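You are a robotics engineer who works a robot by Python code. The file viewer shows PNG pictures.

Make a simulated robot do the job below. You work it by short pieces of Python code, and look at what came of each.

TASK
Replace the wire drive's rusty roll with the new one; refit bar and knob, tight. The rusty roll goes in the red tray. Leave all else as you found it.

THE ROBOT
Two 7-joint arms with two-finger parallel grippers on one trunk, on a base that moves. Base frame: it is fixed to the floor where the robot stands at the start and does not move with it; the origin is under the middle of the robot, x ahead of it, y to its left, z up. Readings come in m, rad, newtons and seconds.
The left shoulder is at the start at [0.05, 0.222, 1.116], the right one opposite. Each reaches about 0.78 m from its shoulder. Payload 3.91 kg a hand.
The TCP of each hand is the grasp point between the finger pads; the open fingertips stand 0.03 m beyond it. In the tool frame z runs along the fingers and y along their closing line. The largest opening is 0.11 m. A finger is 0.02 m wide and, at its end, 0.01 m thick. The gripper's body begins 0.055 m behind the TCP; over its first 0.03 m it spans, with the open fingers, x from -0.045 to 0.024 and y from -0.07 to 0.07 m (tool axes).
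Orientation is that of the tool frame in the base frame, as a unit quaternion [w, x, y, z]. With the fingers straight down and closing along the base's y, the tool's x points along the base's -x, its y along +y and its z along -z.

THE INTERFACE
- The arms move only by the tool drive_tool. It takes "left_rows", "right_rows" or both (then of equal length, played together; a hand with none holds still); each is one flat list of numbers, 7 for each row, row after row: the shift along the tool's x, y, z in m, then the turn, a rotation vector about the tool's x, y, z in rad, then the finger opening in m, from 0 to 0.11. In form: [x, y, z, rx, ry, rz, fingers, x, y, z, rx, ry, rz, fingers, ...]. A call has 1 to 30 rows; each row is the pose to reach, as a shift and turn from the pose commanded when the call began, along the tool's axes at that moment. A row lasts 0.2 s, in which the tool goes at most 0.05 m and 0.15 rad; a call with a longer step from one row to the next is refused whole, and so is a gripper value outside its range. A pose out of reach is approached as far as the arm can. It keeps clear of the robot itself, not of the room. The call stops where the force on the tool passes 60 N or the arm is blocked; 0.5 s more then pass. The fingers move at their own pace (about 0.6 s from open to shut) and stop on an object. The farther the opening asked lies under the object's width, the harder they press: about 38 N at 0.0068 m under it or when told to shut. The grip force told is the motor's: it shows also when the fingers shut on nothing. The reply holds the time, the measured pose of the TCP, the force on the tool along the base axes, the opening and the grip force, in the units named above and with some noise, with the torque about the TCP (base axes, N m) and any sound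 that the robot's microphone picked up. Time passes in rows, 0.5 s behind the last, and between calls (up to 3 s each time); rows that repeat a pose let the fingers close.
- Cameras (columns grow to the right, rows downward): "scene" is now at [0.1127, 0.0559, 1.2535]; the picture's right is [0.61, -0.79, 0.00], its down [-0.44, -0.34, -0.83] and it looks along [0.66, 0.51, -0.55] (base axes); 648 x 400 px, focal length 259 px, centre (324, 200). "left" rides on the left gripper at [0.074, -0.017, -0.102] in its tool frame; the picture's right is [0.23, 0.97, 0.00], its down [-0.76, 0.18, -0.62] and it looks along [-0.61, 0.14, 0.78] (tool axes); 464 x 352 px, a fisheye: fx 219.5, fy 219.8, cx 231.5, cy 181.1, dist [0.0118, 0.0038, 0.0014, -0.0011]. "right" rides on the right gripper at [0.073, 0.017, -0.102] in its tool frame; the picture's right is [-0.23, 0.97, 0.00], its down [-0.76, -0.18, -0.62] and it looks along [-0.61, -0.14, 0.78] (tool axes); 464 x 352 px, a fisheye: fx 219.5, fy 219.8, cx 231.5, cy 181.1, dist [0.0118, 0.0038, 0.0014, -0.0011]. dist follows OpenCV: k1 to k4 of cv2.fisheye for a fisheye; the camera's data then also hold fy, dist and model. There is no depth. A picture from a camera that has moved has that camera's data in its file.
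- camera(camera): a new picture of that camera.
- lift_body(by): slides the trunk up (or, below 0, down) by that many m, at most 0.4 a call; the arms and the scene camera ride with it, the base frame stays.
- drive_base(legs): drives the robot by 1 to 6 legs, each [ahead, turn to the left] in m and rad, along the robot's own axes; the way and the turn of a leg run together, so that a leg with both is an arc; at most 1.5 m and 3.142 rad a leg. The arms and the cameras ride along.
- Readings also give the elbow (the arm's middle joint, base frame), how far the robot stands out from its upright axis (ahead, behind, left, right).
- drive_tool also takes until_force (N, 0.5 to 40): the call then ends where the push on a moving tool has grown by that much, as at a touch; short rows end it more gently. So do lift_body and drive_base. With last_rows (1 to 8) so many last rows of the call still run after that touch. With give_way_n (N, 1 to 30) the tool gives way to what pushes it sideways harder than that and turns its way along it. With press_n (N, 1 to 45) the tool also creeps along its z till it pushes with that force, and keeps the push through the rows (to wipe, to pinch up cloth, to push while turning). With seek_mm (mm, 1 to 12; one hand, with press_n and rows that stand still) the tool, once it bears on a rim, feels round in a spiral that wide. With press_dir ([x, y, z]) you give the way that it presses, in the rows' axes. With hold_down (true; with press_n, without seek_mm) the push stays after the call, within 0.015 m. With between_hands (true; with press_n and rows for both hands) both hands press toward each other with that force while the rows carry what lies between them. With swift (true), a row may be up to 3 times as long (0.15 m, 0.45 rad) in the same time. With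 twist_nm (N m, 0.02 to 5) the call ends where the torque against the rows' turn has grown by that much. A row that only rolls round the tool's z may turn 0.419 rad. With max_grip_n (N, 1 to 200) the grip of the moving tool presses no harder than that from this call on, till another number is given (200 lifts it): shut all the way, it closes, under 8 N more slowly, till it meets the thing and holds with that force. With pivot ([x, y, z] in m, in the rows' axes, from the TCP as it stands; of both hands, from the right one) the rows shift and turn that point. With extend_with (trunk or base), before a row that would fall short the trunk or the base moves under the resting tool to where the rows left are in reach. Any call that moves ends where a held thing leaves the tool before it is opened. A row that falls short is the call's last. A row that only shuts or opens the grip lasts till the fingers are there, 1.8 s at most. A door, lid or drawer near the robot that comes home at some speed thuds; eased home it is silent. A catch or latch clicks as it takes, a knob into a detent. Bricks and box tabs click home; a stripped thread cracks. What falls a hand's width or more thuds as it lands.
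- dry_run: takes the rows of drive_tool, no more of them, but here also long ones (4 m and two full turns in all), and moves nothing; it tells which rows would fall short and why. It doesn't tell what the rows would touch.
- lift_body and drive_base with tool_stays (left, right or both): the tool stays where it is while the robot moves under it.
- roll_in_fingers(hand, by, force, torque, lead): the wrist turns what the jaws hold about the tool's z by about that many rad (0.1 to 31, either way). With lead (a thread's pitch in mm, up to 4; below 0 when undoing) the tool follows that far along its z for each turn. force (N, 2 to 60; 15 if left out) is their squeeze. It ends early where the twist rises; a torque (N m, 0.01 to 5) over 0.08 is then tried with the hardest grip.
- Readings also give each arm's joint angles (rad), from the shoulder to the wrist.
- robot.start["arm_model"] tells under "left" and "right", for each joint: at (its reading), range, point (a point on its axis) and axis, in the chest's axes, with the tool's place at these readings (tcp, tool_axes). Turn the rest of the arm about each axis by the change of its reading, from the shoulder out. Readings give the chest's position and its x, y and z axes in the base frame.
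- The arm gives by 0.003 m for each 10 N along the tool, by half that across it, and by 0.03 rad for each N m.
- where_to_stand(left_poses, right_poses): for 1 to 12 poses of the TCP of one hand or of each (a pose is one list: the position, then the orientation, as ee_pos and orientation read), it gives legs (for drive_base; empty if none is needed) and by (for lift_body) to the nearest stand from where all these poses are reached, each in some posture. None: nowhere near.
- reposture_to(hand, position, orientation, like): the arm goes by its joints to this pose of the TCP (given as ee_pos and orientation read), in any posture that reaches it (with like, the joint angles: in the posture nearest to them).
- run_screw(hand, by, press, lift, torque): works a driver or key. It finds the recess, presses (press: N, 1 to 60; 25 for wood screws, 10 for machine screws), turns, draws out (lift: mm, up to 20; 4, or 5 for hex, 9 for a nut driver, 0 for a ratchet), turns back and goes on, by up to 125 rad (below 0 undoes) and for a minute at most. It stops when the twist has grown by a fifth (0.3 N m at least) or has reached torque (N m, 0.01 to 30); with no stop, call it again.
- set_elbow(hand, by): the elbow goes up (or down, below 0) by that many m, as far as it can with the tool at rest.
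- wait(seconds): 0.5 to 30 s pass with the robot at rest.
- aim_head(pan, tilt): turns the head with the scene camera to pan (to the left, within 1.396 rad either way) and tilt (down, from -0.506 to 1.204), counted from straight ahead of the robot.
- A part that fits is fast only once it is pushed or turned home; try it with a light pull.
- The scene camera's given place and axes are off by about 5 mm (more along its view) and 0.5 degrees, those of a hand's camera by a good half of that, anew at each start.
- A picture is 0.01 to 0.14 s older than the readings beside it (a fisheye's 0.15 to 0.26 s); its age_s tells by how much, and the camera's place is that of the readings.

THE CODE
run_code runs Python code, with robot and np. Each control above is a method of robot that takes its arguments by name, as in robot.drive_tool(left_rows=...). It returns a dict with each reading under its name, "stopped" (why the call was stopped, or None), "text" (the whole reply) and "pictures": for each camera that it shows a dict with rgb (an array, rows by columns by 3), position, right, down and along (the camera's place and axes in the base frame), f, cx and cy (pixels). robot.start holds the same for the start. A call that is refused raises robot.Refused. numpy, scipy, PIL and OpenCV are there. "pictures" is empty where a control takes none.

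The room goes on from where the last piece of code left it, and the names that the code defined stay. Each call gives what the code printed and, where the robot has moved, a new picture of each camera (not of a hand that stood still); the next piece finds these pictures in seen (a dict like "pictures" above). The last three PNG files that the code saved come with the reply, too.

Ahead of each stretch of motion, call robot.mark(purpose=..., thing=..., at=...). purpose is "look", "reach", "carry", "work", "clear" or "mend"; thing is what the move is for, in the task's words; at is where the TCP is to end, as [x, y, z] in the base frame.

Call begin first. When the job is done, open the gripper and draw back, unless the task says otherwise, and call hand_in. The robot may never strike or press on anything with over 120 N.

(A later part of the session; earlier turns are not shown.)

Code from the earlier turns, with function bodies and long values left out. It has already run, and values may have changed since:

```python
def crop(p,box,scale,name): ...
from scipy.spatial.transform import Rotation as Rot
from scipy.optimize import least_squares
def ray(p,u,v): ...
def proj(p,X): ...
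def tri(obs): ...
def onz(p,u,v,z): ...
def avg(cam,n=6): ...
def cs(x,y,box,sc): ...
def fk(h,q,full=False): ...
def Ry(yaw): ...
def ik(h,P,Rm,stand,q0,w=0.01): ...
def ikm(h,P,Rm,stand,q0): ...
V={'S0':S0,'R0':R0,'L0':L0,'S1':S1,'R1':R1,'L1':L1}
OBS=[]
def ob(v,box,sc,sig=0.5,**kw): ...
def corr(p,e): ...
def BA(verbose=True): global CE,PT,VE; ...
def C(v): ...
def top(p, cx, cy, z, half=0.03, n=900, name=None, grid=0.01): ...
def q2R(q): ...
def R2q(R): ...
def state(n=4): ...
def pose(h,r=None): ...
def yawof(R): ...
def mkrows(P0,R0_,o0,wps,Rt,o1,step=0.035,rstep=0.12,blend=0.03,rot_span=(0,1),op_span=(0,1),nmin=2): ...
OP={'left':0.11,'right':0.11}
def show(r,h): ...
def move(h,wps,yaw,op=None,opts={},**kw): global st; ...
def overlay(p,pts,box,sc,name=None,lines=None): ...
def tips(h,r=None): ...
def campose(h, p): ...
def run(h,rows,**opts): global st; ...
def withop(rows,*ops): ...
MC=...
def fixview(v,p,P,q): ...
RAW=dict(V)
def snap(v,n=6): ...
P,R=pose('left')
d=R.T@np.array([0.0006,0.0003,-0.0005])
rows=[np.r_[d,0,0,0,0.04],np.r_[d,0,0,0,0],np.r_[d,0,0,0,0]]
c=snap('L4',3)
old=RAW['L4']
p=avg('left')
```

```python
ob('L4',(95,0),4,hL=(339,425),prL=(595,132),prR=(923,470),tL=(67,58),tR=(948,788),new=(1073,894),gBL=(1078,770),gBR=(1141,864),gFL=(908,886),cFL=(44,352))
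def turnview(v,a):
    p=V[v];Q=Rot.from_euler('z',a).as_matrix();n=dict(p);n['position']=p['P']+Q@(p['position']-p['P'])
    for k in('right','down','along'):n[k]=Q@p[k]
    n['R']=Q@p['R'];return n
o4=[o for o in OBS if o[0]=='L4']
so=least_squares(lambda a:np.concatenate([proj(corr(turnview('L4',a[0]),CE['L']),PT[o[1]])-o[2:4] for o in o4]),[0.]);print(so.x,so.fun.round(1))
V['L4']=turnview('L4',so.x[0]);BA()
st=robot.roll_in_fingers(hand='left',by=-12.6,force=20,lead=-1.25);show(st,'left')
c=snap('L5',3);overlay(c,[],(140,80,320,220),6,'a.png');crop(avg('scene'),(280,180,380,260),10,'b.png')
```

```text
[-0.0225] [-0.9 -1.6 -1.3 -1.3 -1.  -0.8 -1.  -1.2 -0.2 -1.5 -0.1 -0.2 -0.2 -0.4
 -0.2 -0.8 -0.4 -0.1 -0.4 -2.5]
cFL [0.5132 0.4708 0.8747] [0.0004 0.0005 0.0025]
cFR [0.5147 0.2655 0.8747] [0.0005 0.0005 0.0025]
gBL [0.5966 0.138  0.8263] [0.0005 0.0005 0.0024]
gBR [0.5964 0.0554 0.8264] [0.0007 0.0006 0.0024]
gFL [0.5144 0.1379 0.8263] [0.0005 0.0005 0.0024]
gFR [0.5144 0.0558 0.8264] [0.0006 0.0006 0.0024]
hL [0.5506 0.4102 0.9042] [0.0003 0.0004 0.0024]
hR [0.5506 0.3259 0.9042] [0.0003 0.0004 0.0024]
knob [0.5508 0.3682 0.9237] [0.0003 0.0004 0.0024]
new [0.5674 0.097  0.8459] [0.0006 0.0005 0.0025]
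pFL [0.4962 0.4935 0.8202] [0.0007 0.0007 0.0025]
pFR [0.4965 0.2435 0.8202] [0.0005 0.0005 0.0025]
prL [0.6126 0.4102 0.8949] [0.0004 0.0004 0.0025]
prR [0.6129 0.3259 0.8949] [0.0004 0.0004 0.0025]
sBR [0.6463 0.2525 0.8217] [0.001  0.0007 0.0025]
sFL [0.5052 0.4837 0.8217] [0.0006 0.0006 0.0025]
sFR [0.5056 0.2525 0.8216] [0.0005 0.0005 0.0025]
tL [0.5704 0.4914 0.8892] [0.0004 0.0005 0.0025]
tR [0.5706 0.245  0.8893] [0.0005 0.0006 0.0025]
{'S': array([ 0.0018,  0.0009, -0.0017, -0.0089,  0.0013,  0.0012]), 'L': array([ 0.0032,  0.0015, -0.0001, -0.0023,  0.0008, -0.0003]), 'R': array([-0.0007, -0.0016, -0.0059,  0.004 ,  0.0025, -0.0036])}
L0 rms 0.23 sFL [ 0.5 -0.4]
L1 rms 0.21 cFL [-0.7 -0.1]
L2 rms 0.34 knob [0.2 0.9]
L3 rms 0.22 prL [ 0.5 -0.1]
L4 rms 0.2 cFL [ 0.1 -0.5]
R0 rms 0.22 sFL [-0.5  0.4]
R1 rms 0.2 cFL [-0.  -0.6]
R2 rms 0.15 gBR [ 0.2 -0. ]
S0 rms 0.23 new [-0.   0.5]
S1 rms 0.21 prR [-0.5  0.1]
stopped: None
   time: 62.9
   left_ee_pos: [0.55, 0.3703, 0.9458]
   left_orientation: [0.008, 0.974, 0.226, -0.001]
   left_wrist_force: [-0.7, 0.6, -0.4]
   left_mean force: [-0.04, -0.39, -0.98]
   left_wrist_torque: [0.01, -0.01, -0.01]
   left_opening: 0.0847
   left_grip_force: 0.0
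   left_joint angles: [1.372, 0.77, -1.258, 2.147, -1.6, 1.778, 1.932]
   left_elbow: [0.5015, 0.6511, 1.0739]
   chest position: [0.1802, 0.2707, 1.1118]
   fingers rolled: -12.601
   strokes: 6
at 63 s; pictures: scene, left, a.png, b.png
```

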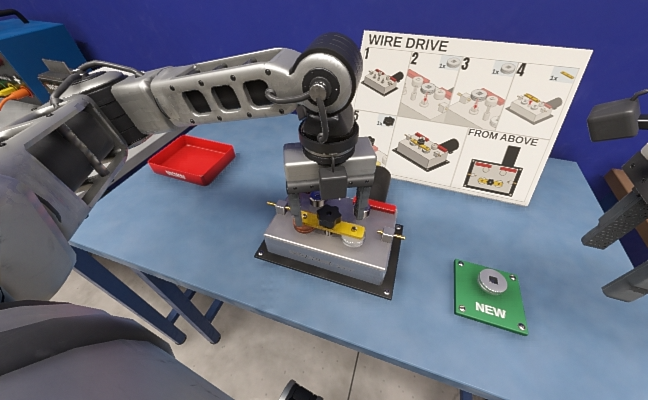

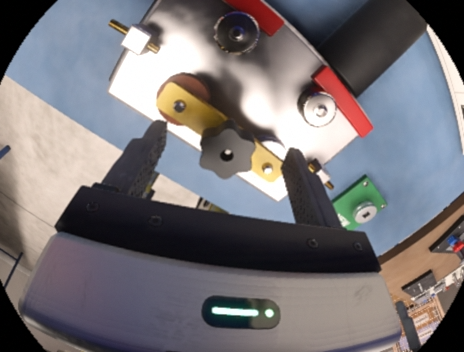

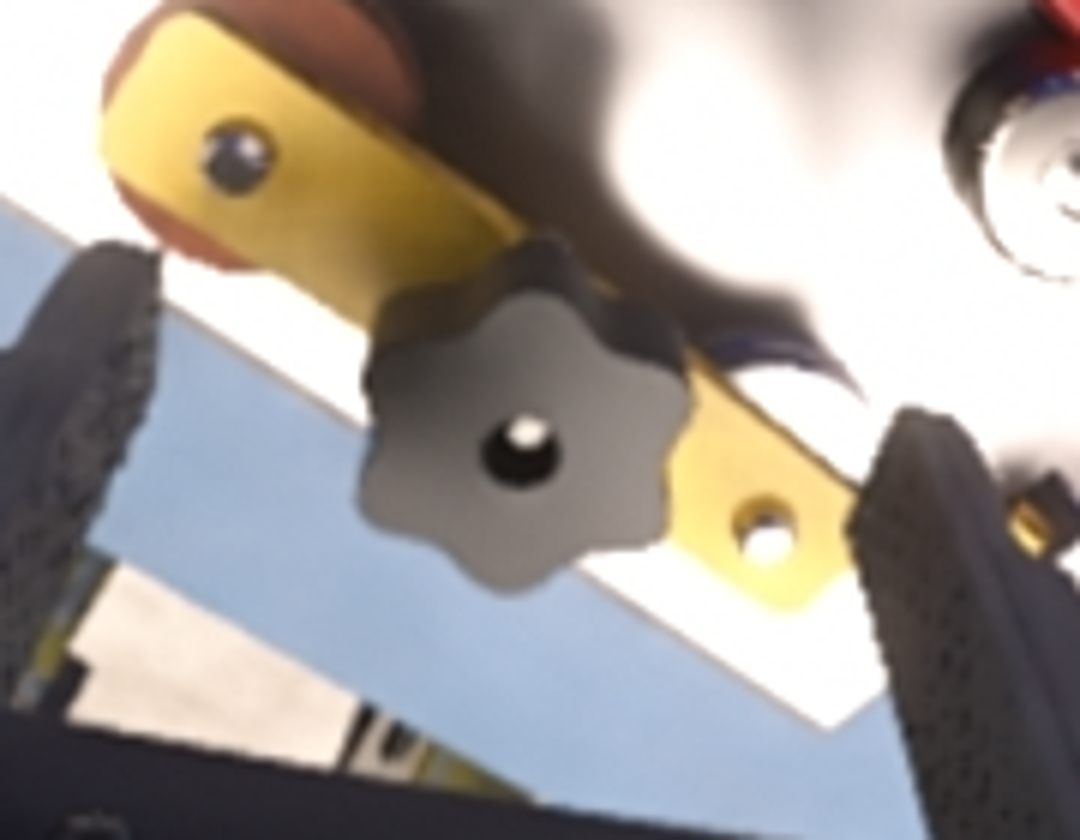

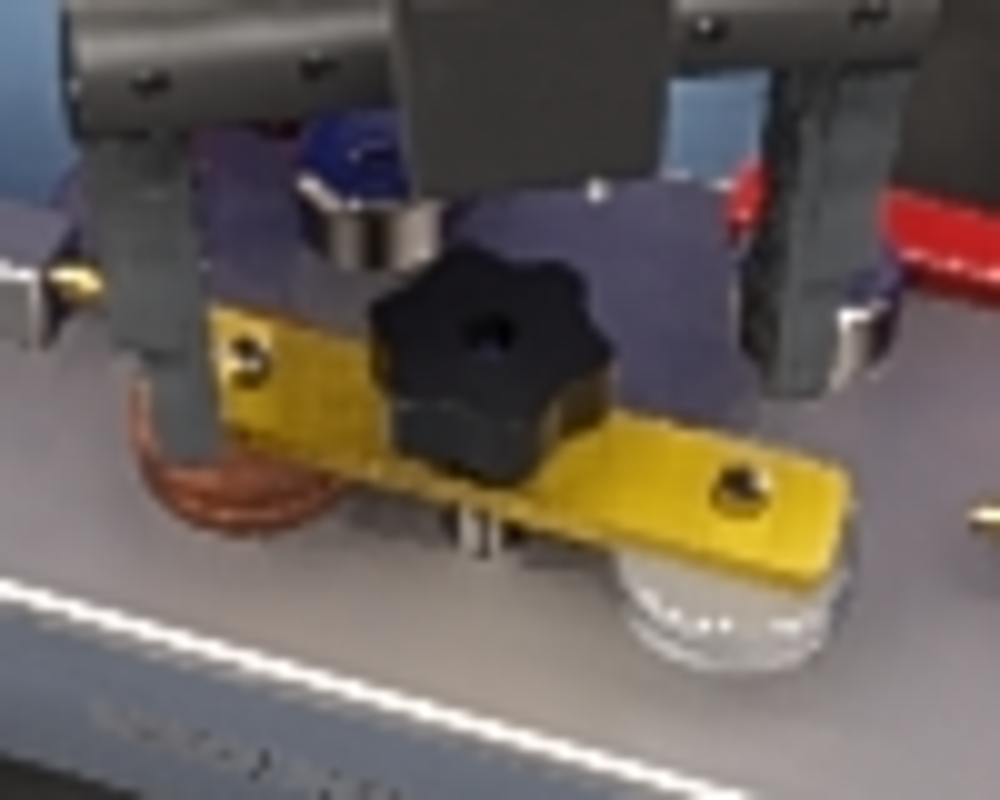

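```python
def zat(p,u,v,xy):
    o,d=ray(p,u,v);t=(np.array(xy)-o[:2])@d[:2]/(d[:2]@d[:2]);return o+t*d
c=C('L5');K=PT['knob'][:2]
print(zat(c,*cs(520,451,(140,80),6),K),onz(c,*cs(238,157,(140,80),6),0.9042),onz(c,*cs(764,528,(140,80),6),0.9042))
cS=snap('S5');print(zat(cS,*cs(488,333,(280,180),10),K),onz(cS,*cs(742,490,(280,180),10),0.9042))
top(c,*K,0.928,name='a.png');print(st['text'])
```

```text
[0.5497 0.3695 0.9268] [0.55   0.4114 0.9042] [0.5497 0.3274 0.9042]
[0.5507 0.3683 0.9261] [0.5505 0.3256 0.9042]
time: 62.9
left_ee_pos: [0.55, 0.3703, 0.9458]
left_orientation: [0.008, 0.974, 0.226, -0.001]
left_wrist_force: [-0.7, 0.6, -0.4]
left_mean force: [-0.04, -0.39, -0.98]
left_wrist_torque: [0.01, -0.01, -0.01]
left_opening: 0.0847
left_grip_force: 0.0
left_joint angles: [1.372, 0.77, -1.258, 2.147, -1.6, 1.778, 1.932]
left_elbow: [0.5015, 0.6511, 1.0739]
right_ee_pos: [0.5203, 0.0586, 1.0194]
right_orientation: [-0.001, 0.707, 0.707, 0.001]
right_wrist_force: [-0.5, 0.0, -0.9]
right_mean force: [0.15, 0.0, -0.19]
right_wrist_torque: [-0.02, -0.02, -0.01]
right_opening: 0.0511
right_grip_force: 0.0
right_joint angles: [1.848, 0.848, -1.543, 2.072, -1.295, 1.684, -0.454]
right_elbow: [0.3776, -0.1867, 1.1713]
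trunk travel left (down, up): [-0.354, 0.128]
robot x, y, heading: [0.1799, 0.2712, -0.123]
stands out: [0.431, 0.293, 0.482, 0.491]
chest position: [0.1802, 0.2707, 1.1118]
chest axes: [[0.9923, -0.1239, 0.0], [0.1239, 0.9923, 0.0], [0.0, 0.0, 1.0]]
head pan, tilt: [0.452, 0.799]
fingers rolled: -12.601
strokes: 6
at 63 s; pictures: a.png
```

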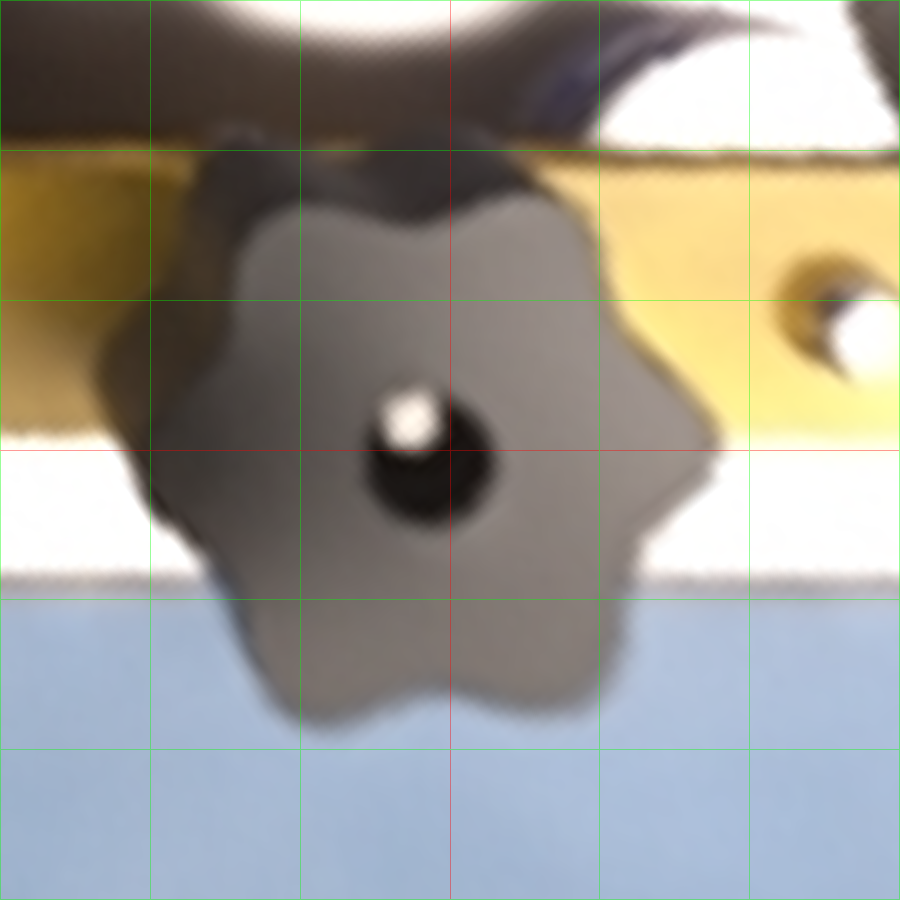

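```python
CMD={}
def sync(h): CMD[h]=pose(h)
def absrows(h,T):
    P0,R0_=CMD[h];rows=[]
    for P,R,o in T:
        R=Ry(R) if np.isscalar(R) else R
        rows.append(np.r_[R0_.T@(np.array(P)-P0),Rot.from_matrix(R0_.T@R).as_rotvec(),o])
    return np.array(rows)
def go(h,T,**opts):
    r=run(h,absrows(h,T),**opts);P,R,o=T[-1]
    if r['stopped'] or 'press_n' in opts: sync(h)
    else: CMD[h]=(np.array(P,float),Ry(R) if np.isscalar(R) else R)
    Pm,Rm=pose(h);print('   meas-cmd mm',(Pm-CMD[h][0])*1000,'rot',Rot.from_matrix(Rm@CMD[h][1].T).as_rotvec())
    return r
sync('left');D=np.deg2rad
KX,KY=0.5506,0.3683
def prof(a,b,mx=0.41):
    n=int(np.ceil(abs(b-a)/mx))+1;w=np.ones(n);w[0]=w[-1]=0.5
    return a+(b-a)*np.cumsum(w)/w.sum()
def undo_stroke(z,y_now,pull=0.0012,pitch=0.00135,a0=-30,a1=210):
    T=[((KX,KY,z),y_now,0.048)]
    T+=[((KX,KY,z),a,0.048) for a in prof(y_now,D(a0))]
    T+=[((KX,KY,z),D(a0),0)]
    rise=pitch*(a1-a0)/360
    T+=[((KX,KY,z+(rise+pull)*(a-D(a0))/D(a1-a0)),a,0) for a in prof(D(a0),D(a1))]
    T+=[T[-1]]
    return T,z+rise
zk=0.9417
T,zk2=undo_stroke(zk,D(200))
print(len(T),robot.dry_run(left_rows=absrows('left',T).ravel().tolist())['text'])
go('left',T);zk=zk2;turns=2.34+2/3
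c=snap('L6',3);overlay(c,[],(140,80,320,220),5,'a.png');
```

```text
26 left hand would fall short: row 10, 11, 12, 13, 14, 15, 16, 17 (row 10: joint 3, 7 at its end (1 is at the shoulder); short by 0.001 m and 1.396 rad; another posture of the arm reaches the last pose; with extend_with the robot looks for a place from which the rows are in reach)
stopped: None
   time: 69.0
   left_ee_pos: [0.5499, 0.3679, 0.943]
   left_orientation: [0.0, 0.966, 0.257, -0.002]
   left_wrist_force: [-2.9, 5.5, -3.5]
   left_wrist_torque: [-0.34, -0.04, -0.01]
   left_opening: 0.037
   left_grip_force: 38.1
   left_joint angles: [1.431, 0.766, -1.328, 2.14, -1.574, 1.749, 2.007]
   left_elbow: [0.5071, 0.6483, 1.0821]
   left joints allow a turn about the tool's z of: [4.887, -0.873]
   chest position: [0.1808, 0.2721, 1.1084]
   meas-cmd mm [-0.7 -0.4 -0.8] rot [-0.001   0.0039 -0.0036]
at 69 s; pictures: scene, left, a.png
```

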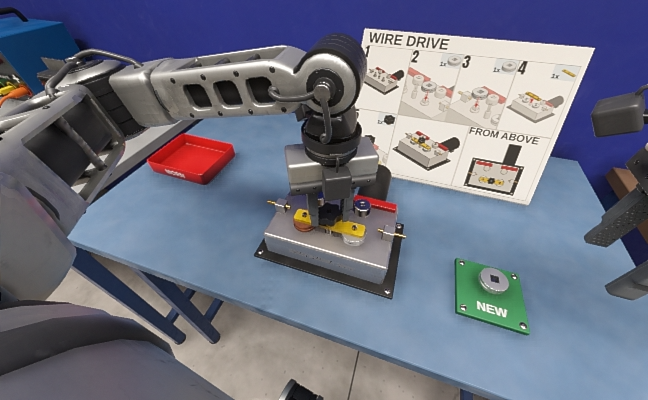

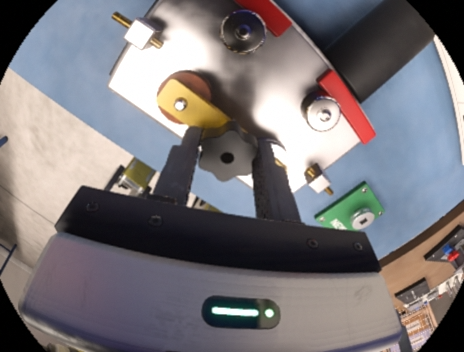

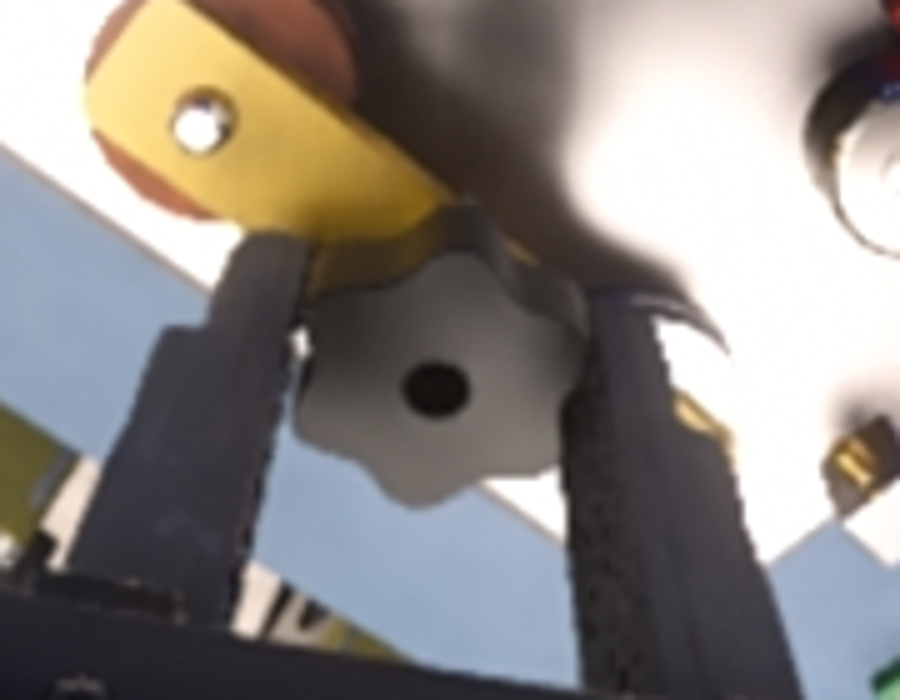

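```python
def force(h,r=None):
    r=r or st;return np.array(r.get(h+'_mean force',r[h+'_wrist_force']))
def sync(h):
    P,R=pose(h);F=force(h);t=np.array(st[h+'_wrist_torque'])
    F=np.where(abs(F)>1,F,0);t=np.where(abs(t)>0.07,t,0)
    CMD[h]=(P-F*[0.00015,0.00015,0.0003],Rot.from_rotvec(-0.03*t).as_matrix()@R)
def absrows(h,T):
    P0,R0_=CMD[h];rows=[];prev=np.zeros(3)
    for P,R,o in T:
        R=Ry(R) if np.isscalar(R) else R
        rv=Rot.from_matrix(R0_.T@R).as_rotvec();n=np.linalg.norm(rv)
        if n>1e-6:
            alt=rv*(1-2*np.pi/n)
            if np.linalg.norm(alt-prev)<np.linalg.norm(rv-prev):rv=alt
        prev=rv;rows.append(np.r_[R0_.T@(np.array(P)-P0),rv,o])
    return np.array(rows)
def dry(h,T):
    t=robot.dry_run(**{h+'_rows':absrows(h,T).ravel().tolist()})['text'];print('dry:',t);return 'short' not in t
sync('left')
T,zk2=undo_stroke(zk,D(210))
if dry('left',T):
    go('left',T);zk=zk2;turns+=2/3
    c=snap('L6',3);overlay(c,[],(140,80,320,220),5,'a.png');
```

```text
dry: every row is in reach
stopped: None
   time: 75.1
   left_ee_pos: [0.55, 0.3681, 0.9435]
   left_orientation: [-0.002, 0.966, 0.26, 0.002]
   left_wrist_force: [-2.7, 1.0, 0.6]
   left_wrist_torque: [0.16, 0.12, -0.07]
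   left_opening: 0.037
   left_grip_force: 38.1
   left_joint angles: [1.443, 0.768, -1.342, 2.142, -1.574, 1.742, 2.014]
   left_elbow: [0.5095, 0.6486, 1.0865]
   left joints allow a turn about the tool's z of: [4.887, -0.873]
   chest position: [0.1793, 0.2718, 1.1096]
   meas-cmd mm [-0.6 -0.2 -1.2] rot [ 0.0049 -0.0028  0.0022]
at 75 s; pictures: scene, a.png
```

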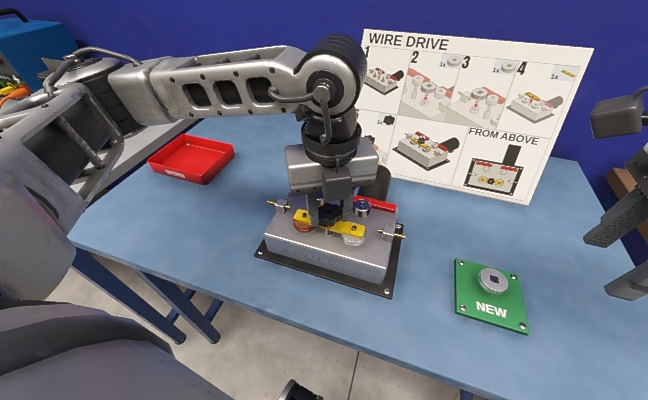

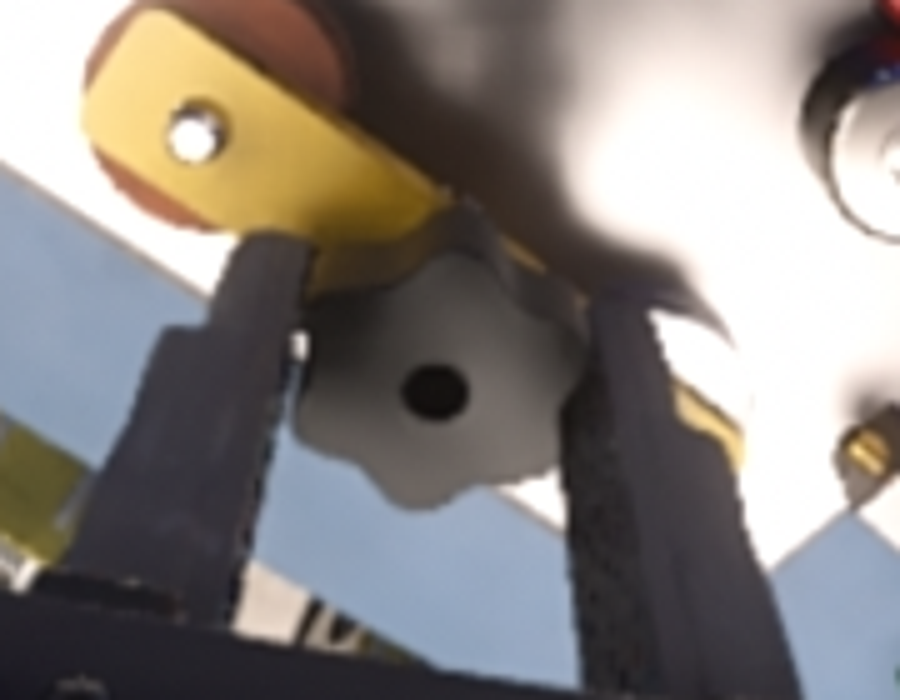

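```python
z0=CMD['left'][0][2]
T=[((KX-0.0003,KY,z0+d),D(210),0) for d in (0.001,0.002,0.003,0.004,0.005,0.007,0.011,0.015,0.02,0.025)]
go('left',T,until_force=5)
c=snap('L6',3);overlay(c,[],(140,80,320,220),5,'a.png');
```

```text
stopped: stopped in row 3 (left hand): the force on the tool changed by as much as was asked; the commanded pose now lies on the row's line, as far along as the tool got
   time: 76.2
   left_ee_pos: [0.55, 0.3681, 0.9435]
   left_orientation: [-0.002, 0.965, 0.261, 0.002]
   left_wrist_force: [-1.0, 1.5, -0.2]
   left_wrist_torque: [0.19, 0.09, 0.06]
   left_opening: 0.037
   left_grip_force: 38.1
   left_joint angles: [1.442, 0.768, -1.34, 2.142, -1.574, 1.744, 2.016]
   left_elbow: [0.5095, 0.6486, 1.0865]
   left joints allow a turn about the tool's z of: [4.887, -0.873]
   chest position: [0.1794, 0.2719, 1.1097]
   stopped in row 3 (left hand): the force on the tool changed by as much as was asked; the commanded pose now lies on the row's line, as far along as the tool got
   meas-cmd mm [0.    0.225 0.   ] rot [ 0.0057  0.0027 -0.    ]
at 76 s; pictures: scene, a.png
```

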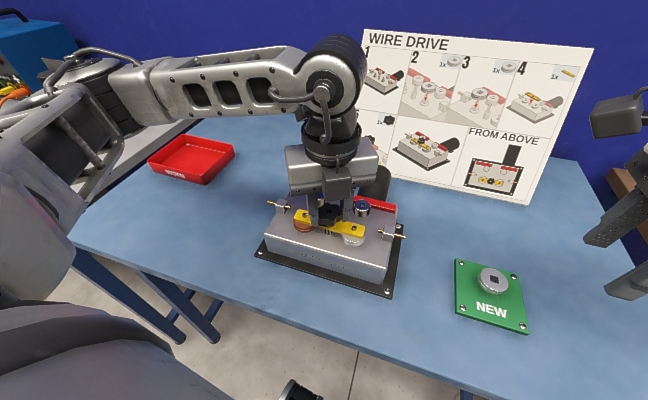

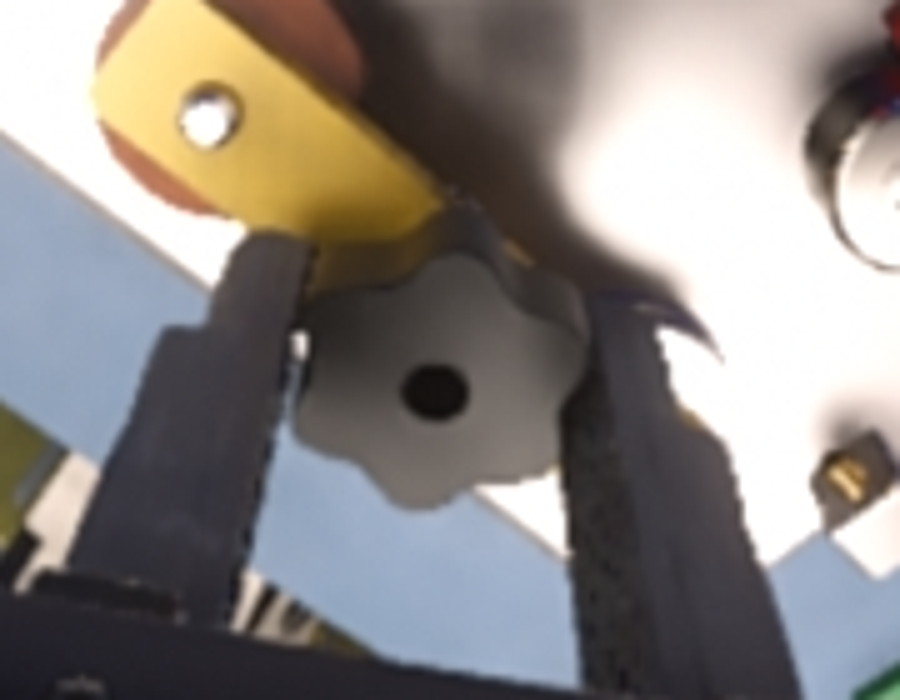

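```python
zk=0.9432
for i in range(3):
    T,zk2=undo_stroke(zk,D(210),pull=0.002,pitch=0.00125)
    if not dry('left',T):break
    r=go('left',T);zk=zk2;turns+=2/3
    if r['stopped'] or force('left')[2]>-2.0:break
print(turns,zk)
c=snap('L6',3);overlay(c,[],(140,80,320,220),5,'a.png');crop(avg('scene'),(280,180,380,260),10,'b.png')
```

```text
dry: every row is in reach
stopped: None
   time: 82.4
   left_ee_pos: [0.5496, 0.3673, 0.9455]
   left_orientation: [0.003, 0.966, 0.259, -0.003]
   left_wrist_force: [-2.5, 1.4, 0.4]
   left_wrist_torque: [0.04, 0.08, -0.02]
   left_opening: 0.037
   left_grip_force: 37.8
   left_joint angles: [1.438, 0.771, -1.326, 2.138, -1.564, 1.744, 2.007]
   left_elbow: [0.5036, 0.651, 1.0855]
   left joints allow a turn about the tool's z of: [4.887, -0.873]
   chest position: [0.1789, 0.2702, 1.1084]
   meas-cmd mm [-1.     -1.     -0.5333] rot [-0.0073  0.0042  0.0003]
4.34 0.9440333333333334
at 82 s; pictures: scene, a.png, b.png
```

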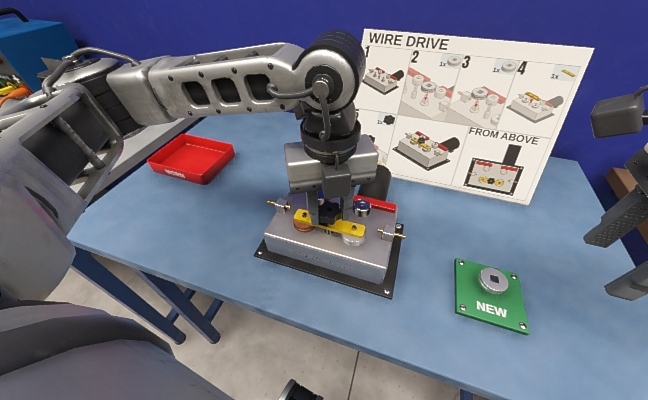

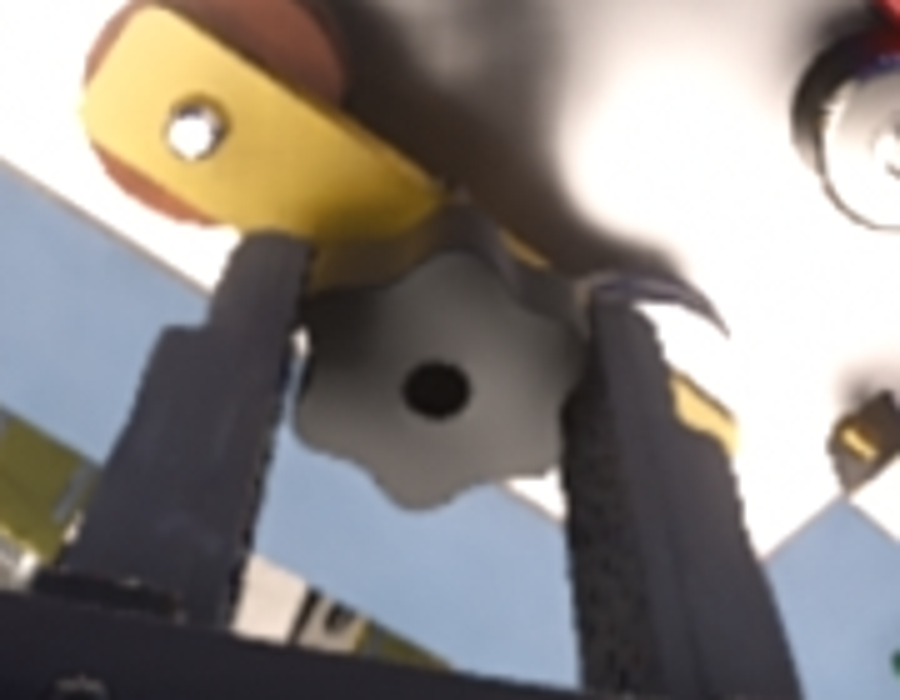

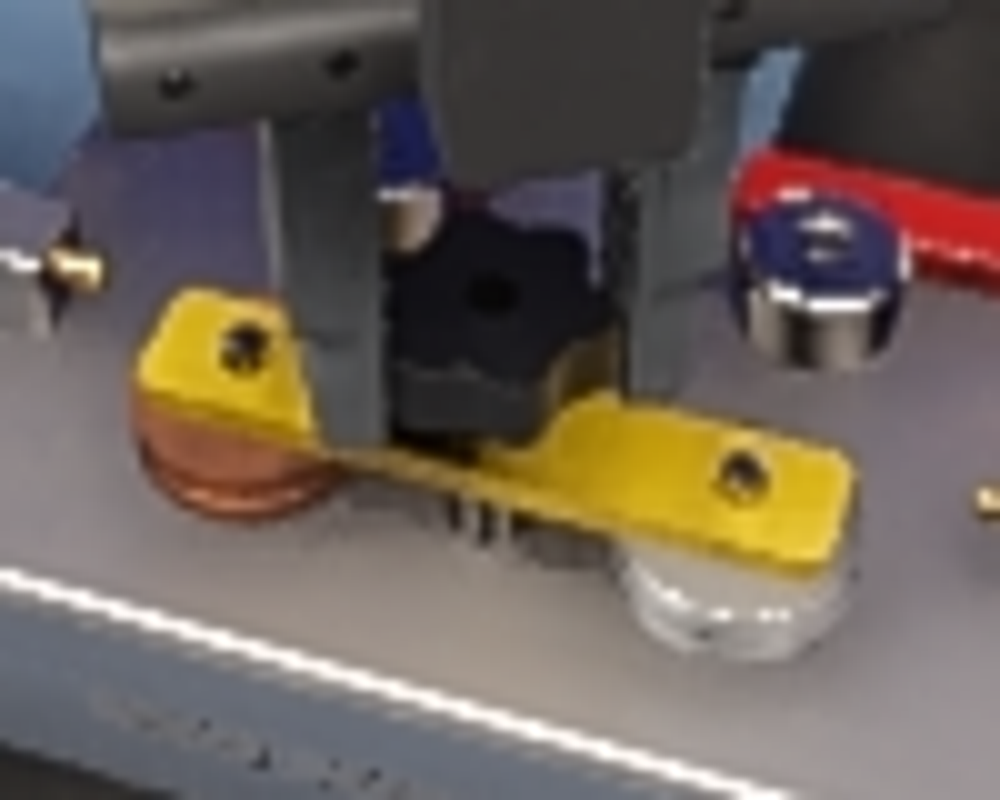

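```python
robot.mark(purpose="carry",thing="knob",at=[0.53,0.58,0.85])
z0=CMD['left'][0][2]
T=[((KX,KY+0.0005,z0+d),D(210),0) for d in (0.001,0.003,0.006,0.010,0.015,0.02,0.025,0.025)]
go('left',T,until_force=6)
c=snap('L7',4);overlay(c,[],(140,80,320,220),5,'a.png');crop(avg('scene'),(280,170,380,260),10,'b.png')
```

```text
stopped: None
   time: 84.2
   left_ee_pos: [0.5521, 0.367, 0.9712]
   left_orientation: [0.003, 0.966, 0.258, -0.001]
   left_wrist_force: [-0.4, 0.0, 0.0]
   left_wrist_torque: [0.03, 0.04, 0.0]
   left_opening: 0.037
   left_grip_force: 37.9
   left_joint angles: [1.487, 0.764, -1.288, 2.126, -1.503, 1.785, 2.007]
   left_elbow: [0.5046, 0.6468, 1.0968]
   left joints allow a turn about the tool's z of: [4.887, -0.873]
   chest position: [0.1791, 0.27, 1.1084]
   meas-cmd mm [ 1.5    -1.8     0.1667] rot [-0.0063  0.0004 -0.0016]
at 84 s; pictures: scene, left, a.png, b.png
```

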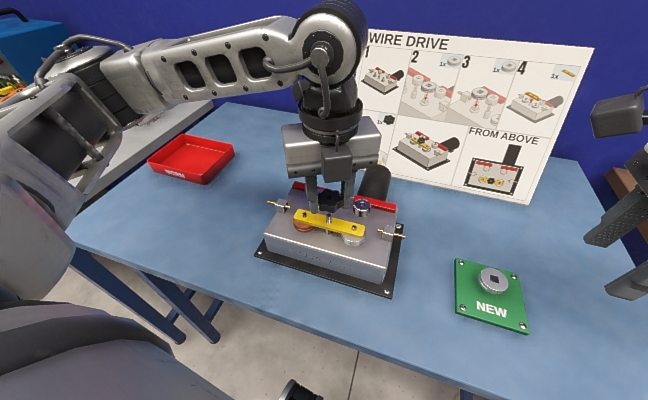

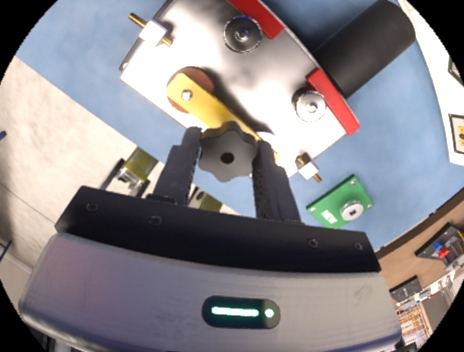

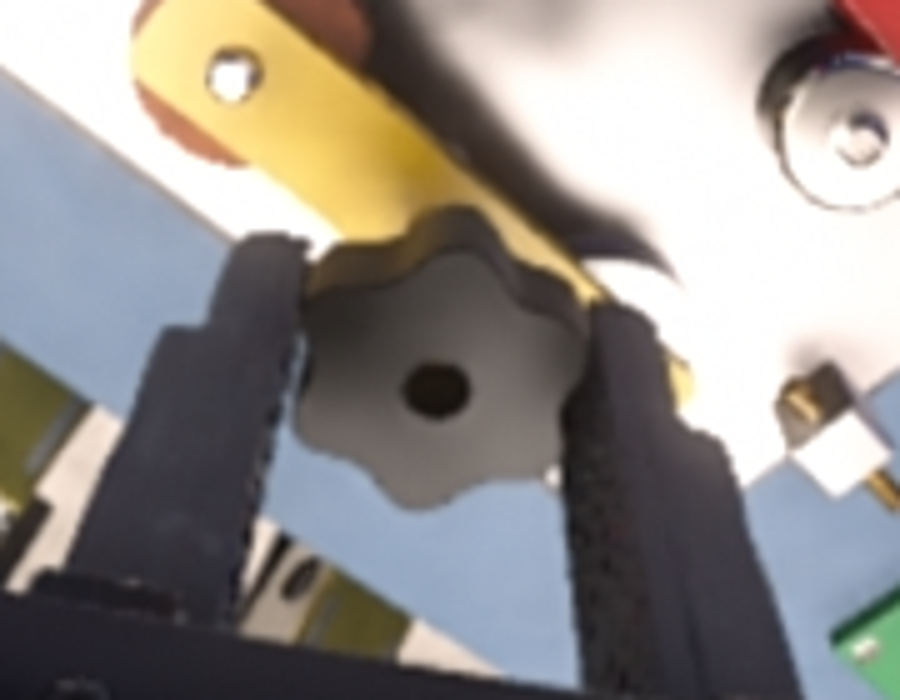

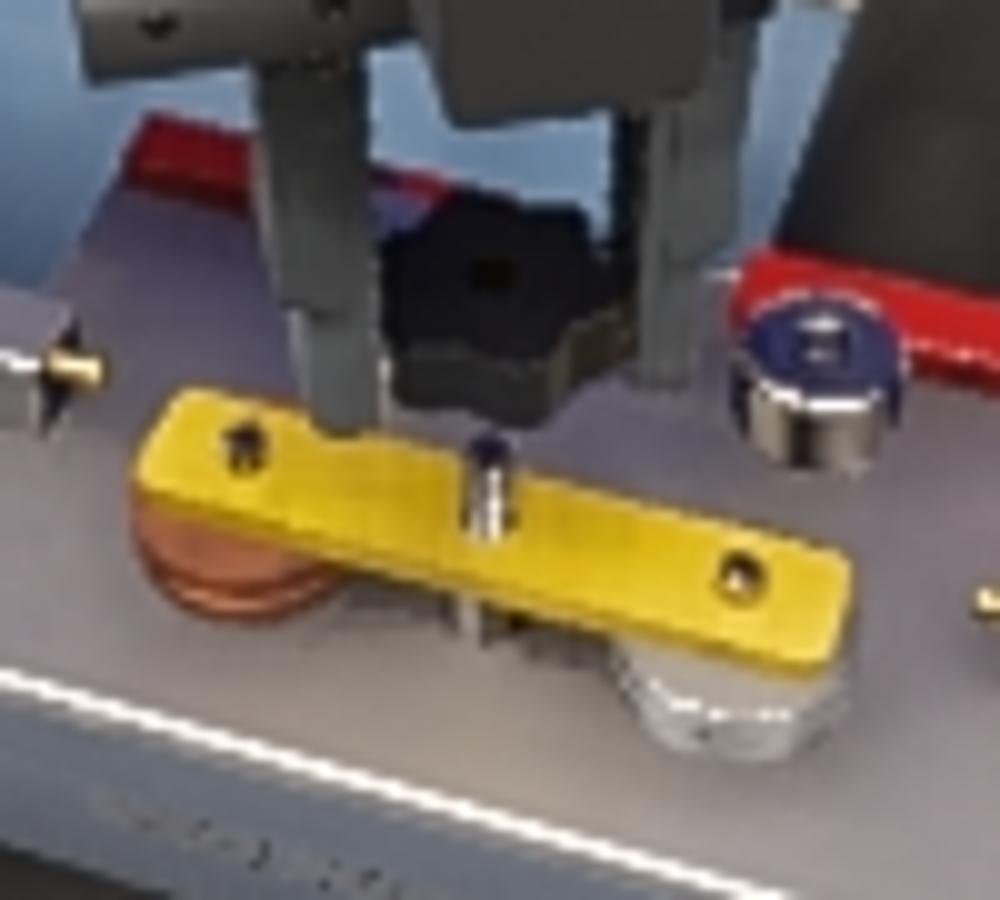

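```python
def path(h,wps,yaw,op=None,hold=1,**kw):
    P,R=CMD[h];op=OP[h] if op is None else op
    rows=mkrows(P,R,OP[h],wps,Ry(yaw) if np.isscalar(yaw) else yaw,op,**kw)
    T=[(P+R@r[:3],R@Rot.from_rotvec(r[3:6]).as_matrix(),r[6]) for r in rows]
    return T+[T[-1]]*hold
sync('left')
KP=np.array([0.545,0.605])
T=path('left',[(KP[0],KP[1],0.975),(KP[0],KP[1],0.859)],D(210),blend=0.08,hold=0)
if dry('left',T):
    go('left',T)
    T=[((KP[0],KP[1],0.859-0.002*i),D(210),0) for i in range(1,9)]
    go('left',T,until_force=3)
c=snap('L8',3);overlay(c,[],(140,80,320,220),5,'a.png');crop(avg('scene'),(140,150,280,260),8,'b.png')
```

```text
dry: every row is in reach
stopped: None
   time: 87.0
   left_ee_pos: [0.5438, 0.6061, 0.8576]
   left_orientation: [0.0, 0.966, 0.259, -0.002]
   left_wrist_force: [0.1, -0.4, 0.2]
   left_wrist_torque: [0.03, -0.03, -0.01]
   left_opening: 0.037
   left_grip_force: 37.8
   left_joint angles: [1.131, 1.559, -1.351, 2.136, -1.691, 1.389, 1.234]
   left_elbow: [0.3162, 0.7783, 1.1019]
   left joints allow a turn about the tool's z of: [4.189, -1.745]
   chest position: [0.1791, 0.2701, 1.1084]
   meas-cmd mm [-1.2  1.1 -1.4] rot [-0.001   0.0039  0.0003]
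stopped: stopped in row 5 (left hand): the force on the tool changed by as much as was asked; the commanded pose now lies on the row's line, as far along as the tool got
   time: 88.5
   left_ee_pos: [0.5438, 0.6069, 0.8537]
   left_orientation: [0.001, 0.966, 0.259, -0.002]
   left_wrist_force: [0.3, 1.0, 0.5]
   left_wrist_torque: [-0.01, 0.02, -0.02]
   left_opening: 0.037
   left_grip_force: 37.8
   left_joint angles: [1.119, 1.555, -1.358, 2.131, -1.703, 1.374, 1.236]
   left_elbow: [0.3159, 0.7772, 1.1014]
   left joints allow a turn about the tool's z of: [4.189, -1.745]
   chest position: [0.1791, 0.27, 1.1084]
   stopped in row 5 (left hand): the force on the tool changed by as much as was asked; the commanded pose now lies on the row's line, as far along as the tool got
   meas-cmd mm [0. 0. 0.] rot [0. 0. 0.]
at 88 s; pictures: scene, left, a.png, b.png
```

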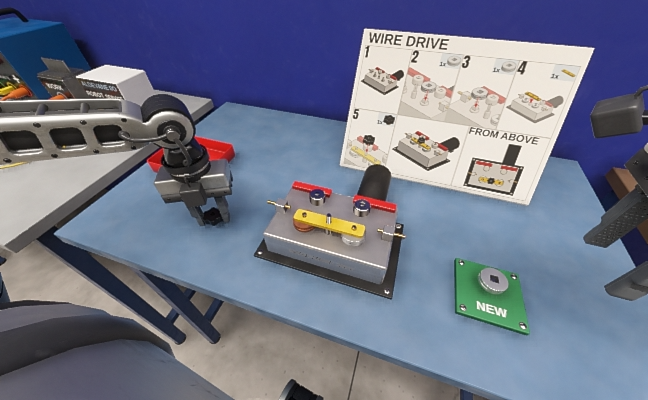

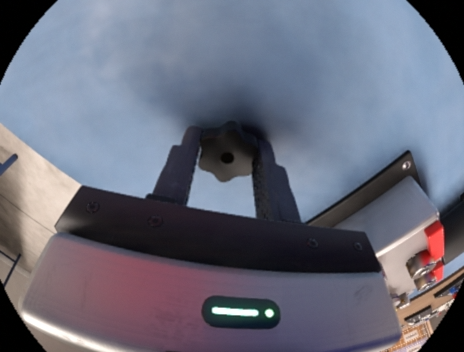

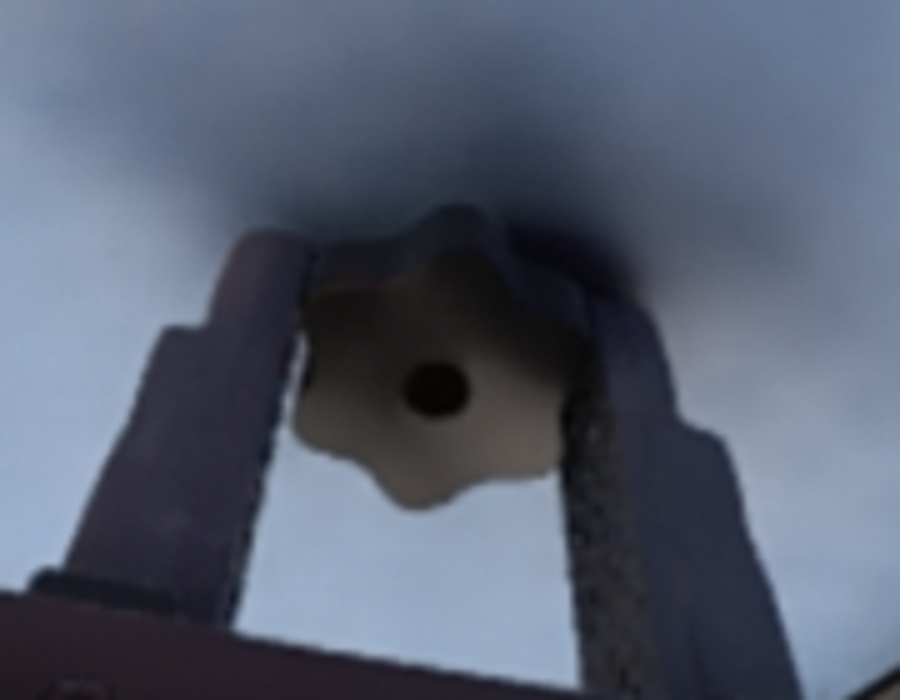

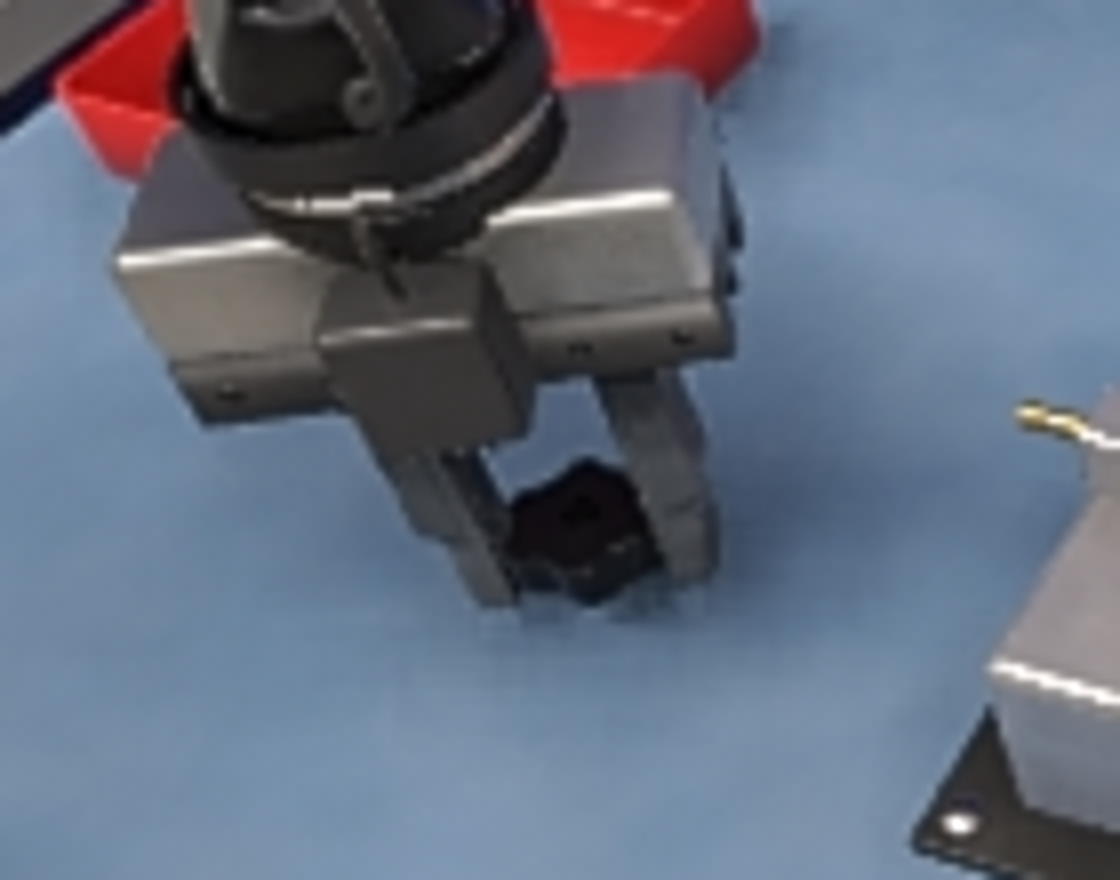

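```python
KNOBPOSE=pose('left')
robot.mark(purpose="clear",thing="knob",at=[0.55,0.64,0.98])
P=CMD['left'][0]
T=[(P,D(210),0.058)];OP['left']=0.058
T+=path('left',[(P[0],P[1],0.92),(0.55,0.64,0.98)],D(110),rot_span=(0.25,1),rstep=0.145,hold=0)
print(len(T))
if dry('left',T):
    go('left',T)
    robot.mark(purpose="reach",thing="bar",at=[0.5506,0.3682,0.924])
    sync('right')
    T=path('right',[(0.5506,0.3682,1.0),(0.5506,0.3682,0.965)],D(-90),0.042,blend=0.05,hold=1)
    if dry('right',T):go('right',T)
c=snap('R3',4);overlay(c,[PT[n] for n in('hL','hR','prL','prR')],(130,0,400,230),4,'a.png',tips('right'));crop(avg('scene'),(180,170,380,280),6,'b.png')
```

```text
22
dry: every row is in reach
stopped: None
   time: 93.1
   left_ee_pos: [0.5476, 0.6387, 0.9805]
   left_orientation: [-0.002, 0.819, -0.573, 0.001]
   left_wrist_force: [-0.5, -0.3, -0.7]
   left_wrist_torque: [0.0, -0.02, 0.04]
   left_opening: 0.0579
   left_grip_force: 0.0
   left_joint angles: [1.265, 1.611, -1.059, 2.066, -1.464, 1.744, -0.632]
   left_elbow: [0.3027, 0.7804, 1.1184]
   left joints allow a turn about the tool's z of: [2.269, -3.491]
   chest position: [0.1791, 0.27, 1.1084]
   meas-cmd mm [-2.4 -1.3  0.5] rot [ 0.0021 -0.0039  0.0008]
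dry: every row is in reach
stopped: None
   time: 96.2
   right_ee_pos: [0.5494, 0.3687, 0.963]
   right_orientation: [0.002, 0.707, 0.707, 0.001]
   right_wrist_force: [-0.1, 0.0, -0.6]
   right_wrist_torque: [0.02, 0.01, -0.03]
   right_opening: 0.0419
   right_grip_force: 0.1
   right_joint angles: [1.763, -0.197, -1.618, 1.377, -1.374, 1.525, -0.131]
   right_elbow: [0.4917, 0.0859, 1.1631]
   right joints allow a turn about the tool's z of: [3.316, -2.793]
   chest position: [0.1791, 0.27, 1.1085]
   meas-cmd mm [-1.2  0.5 -2. ] rot [-0.0014 -0.0042 -0.    ]
at 96 s; pictures: scene, right, left, a.png, b.png
```

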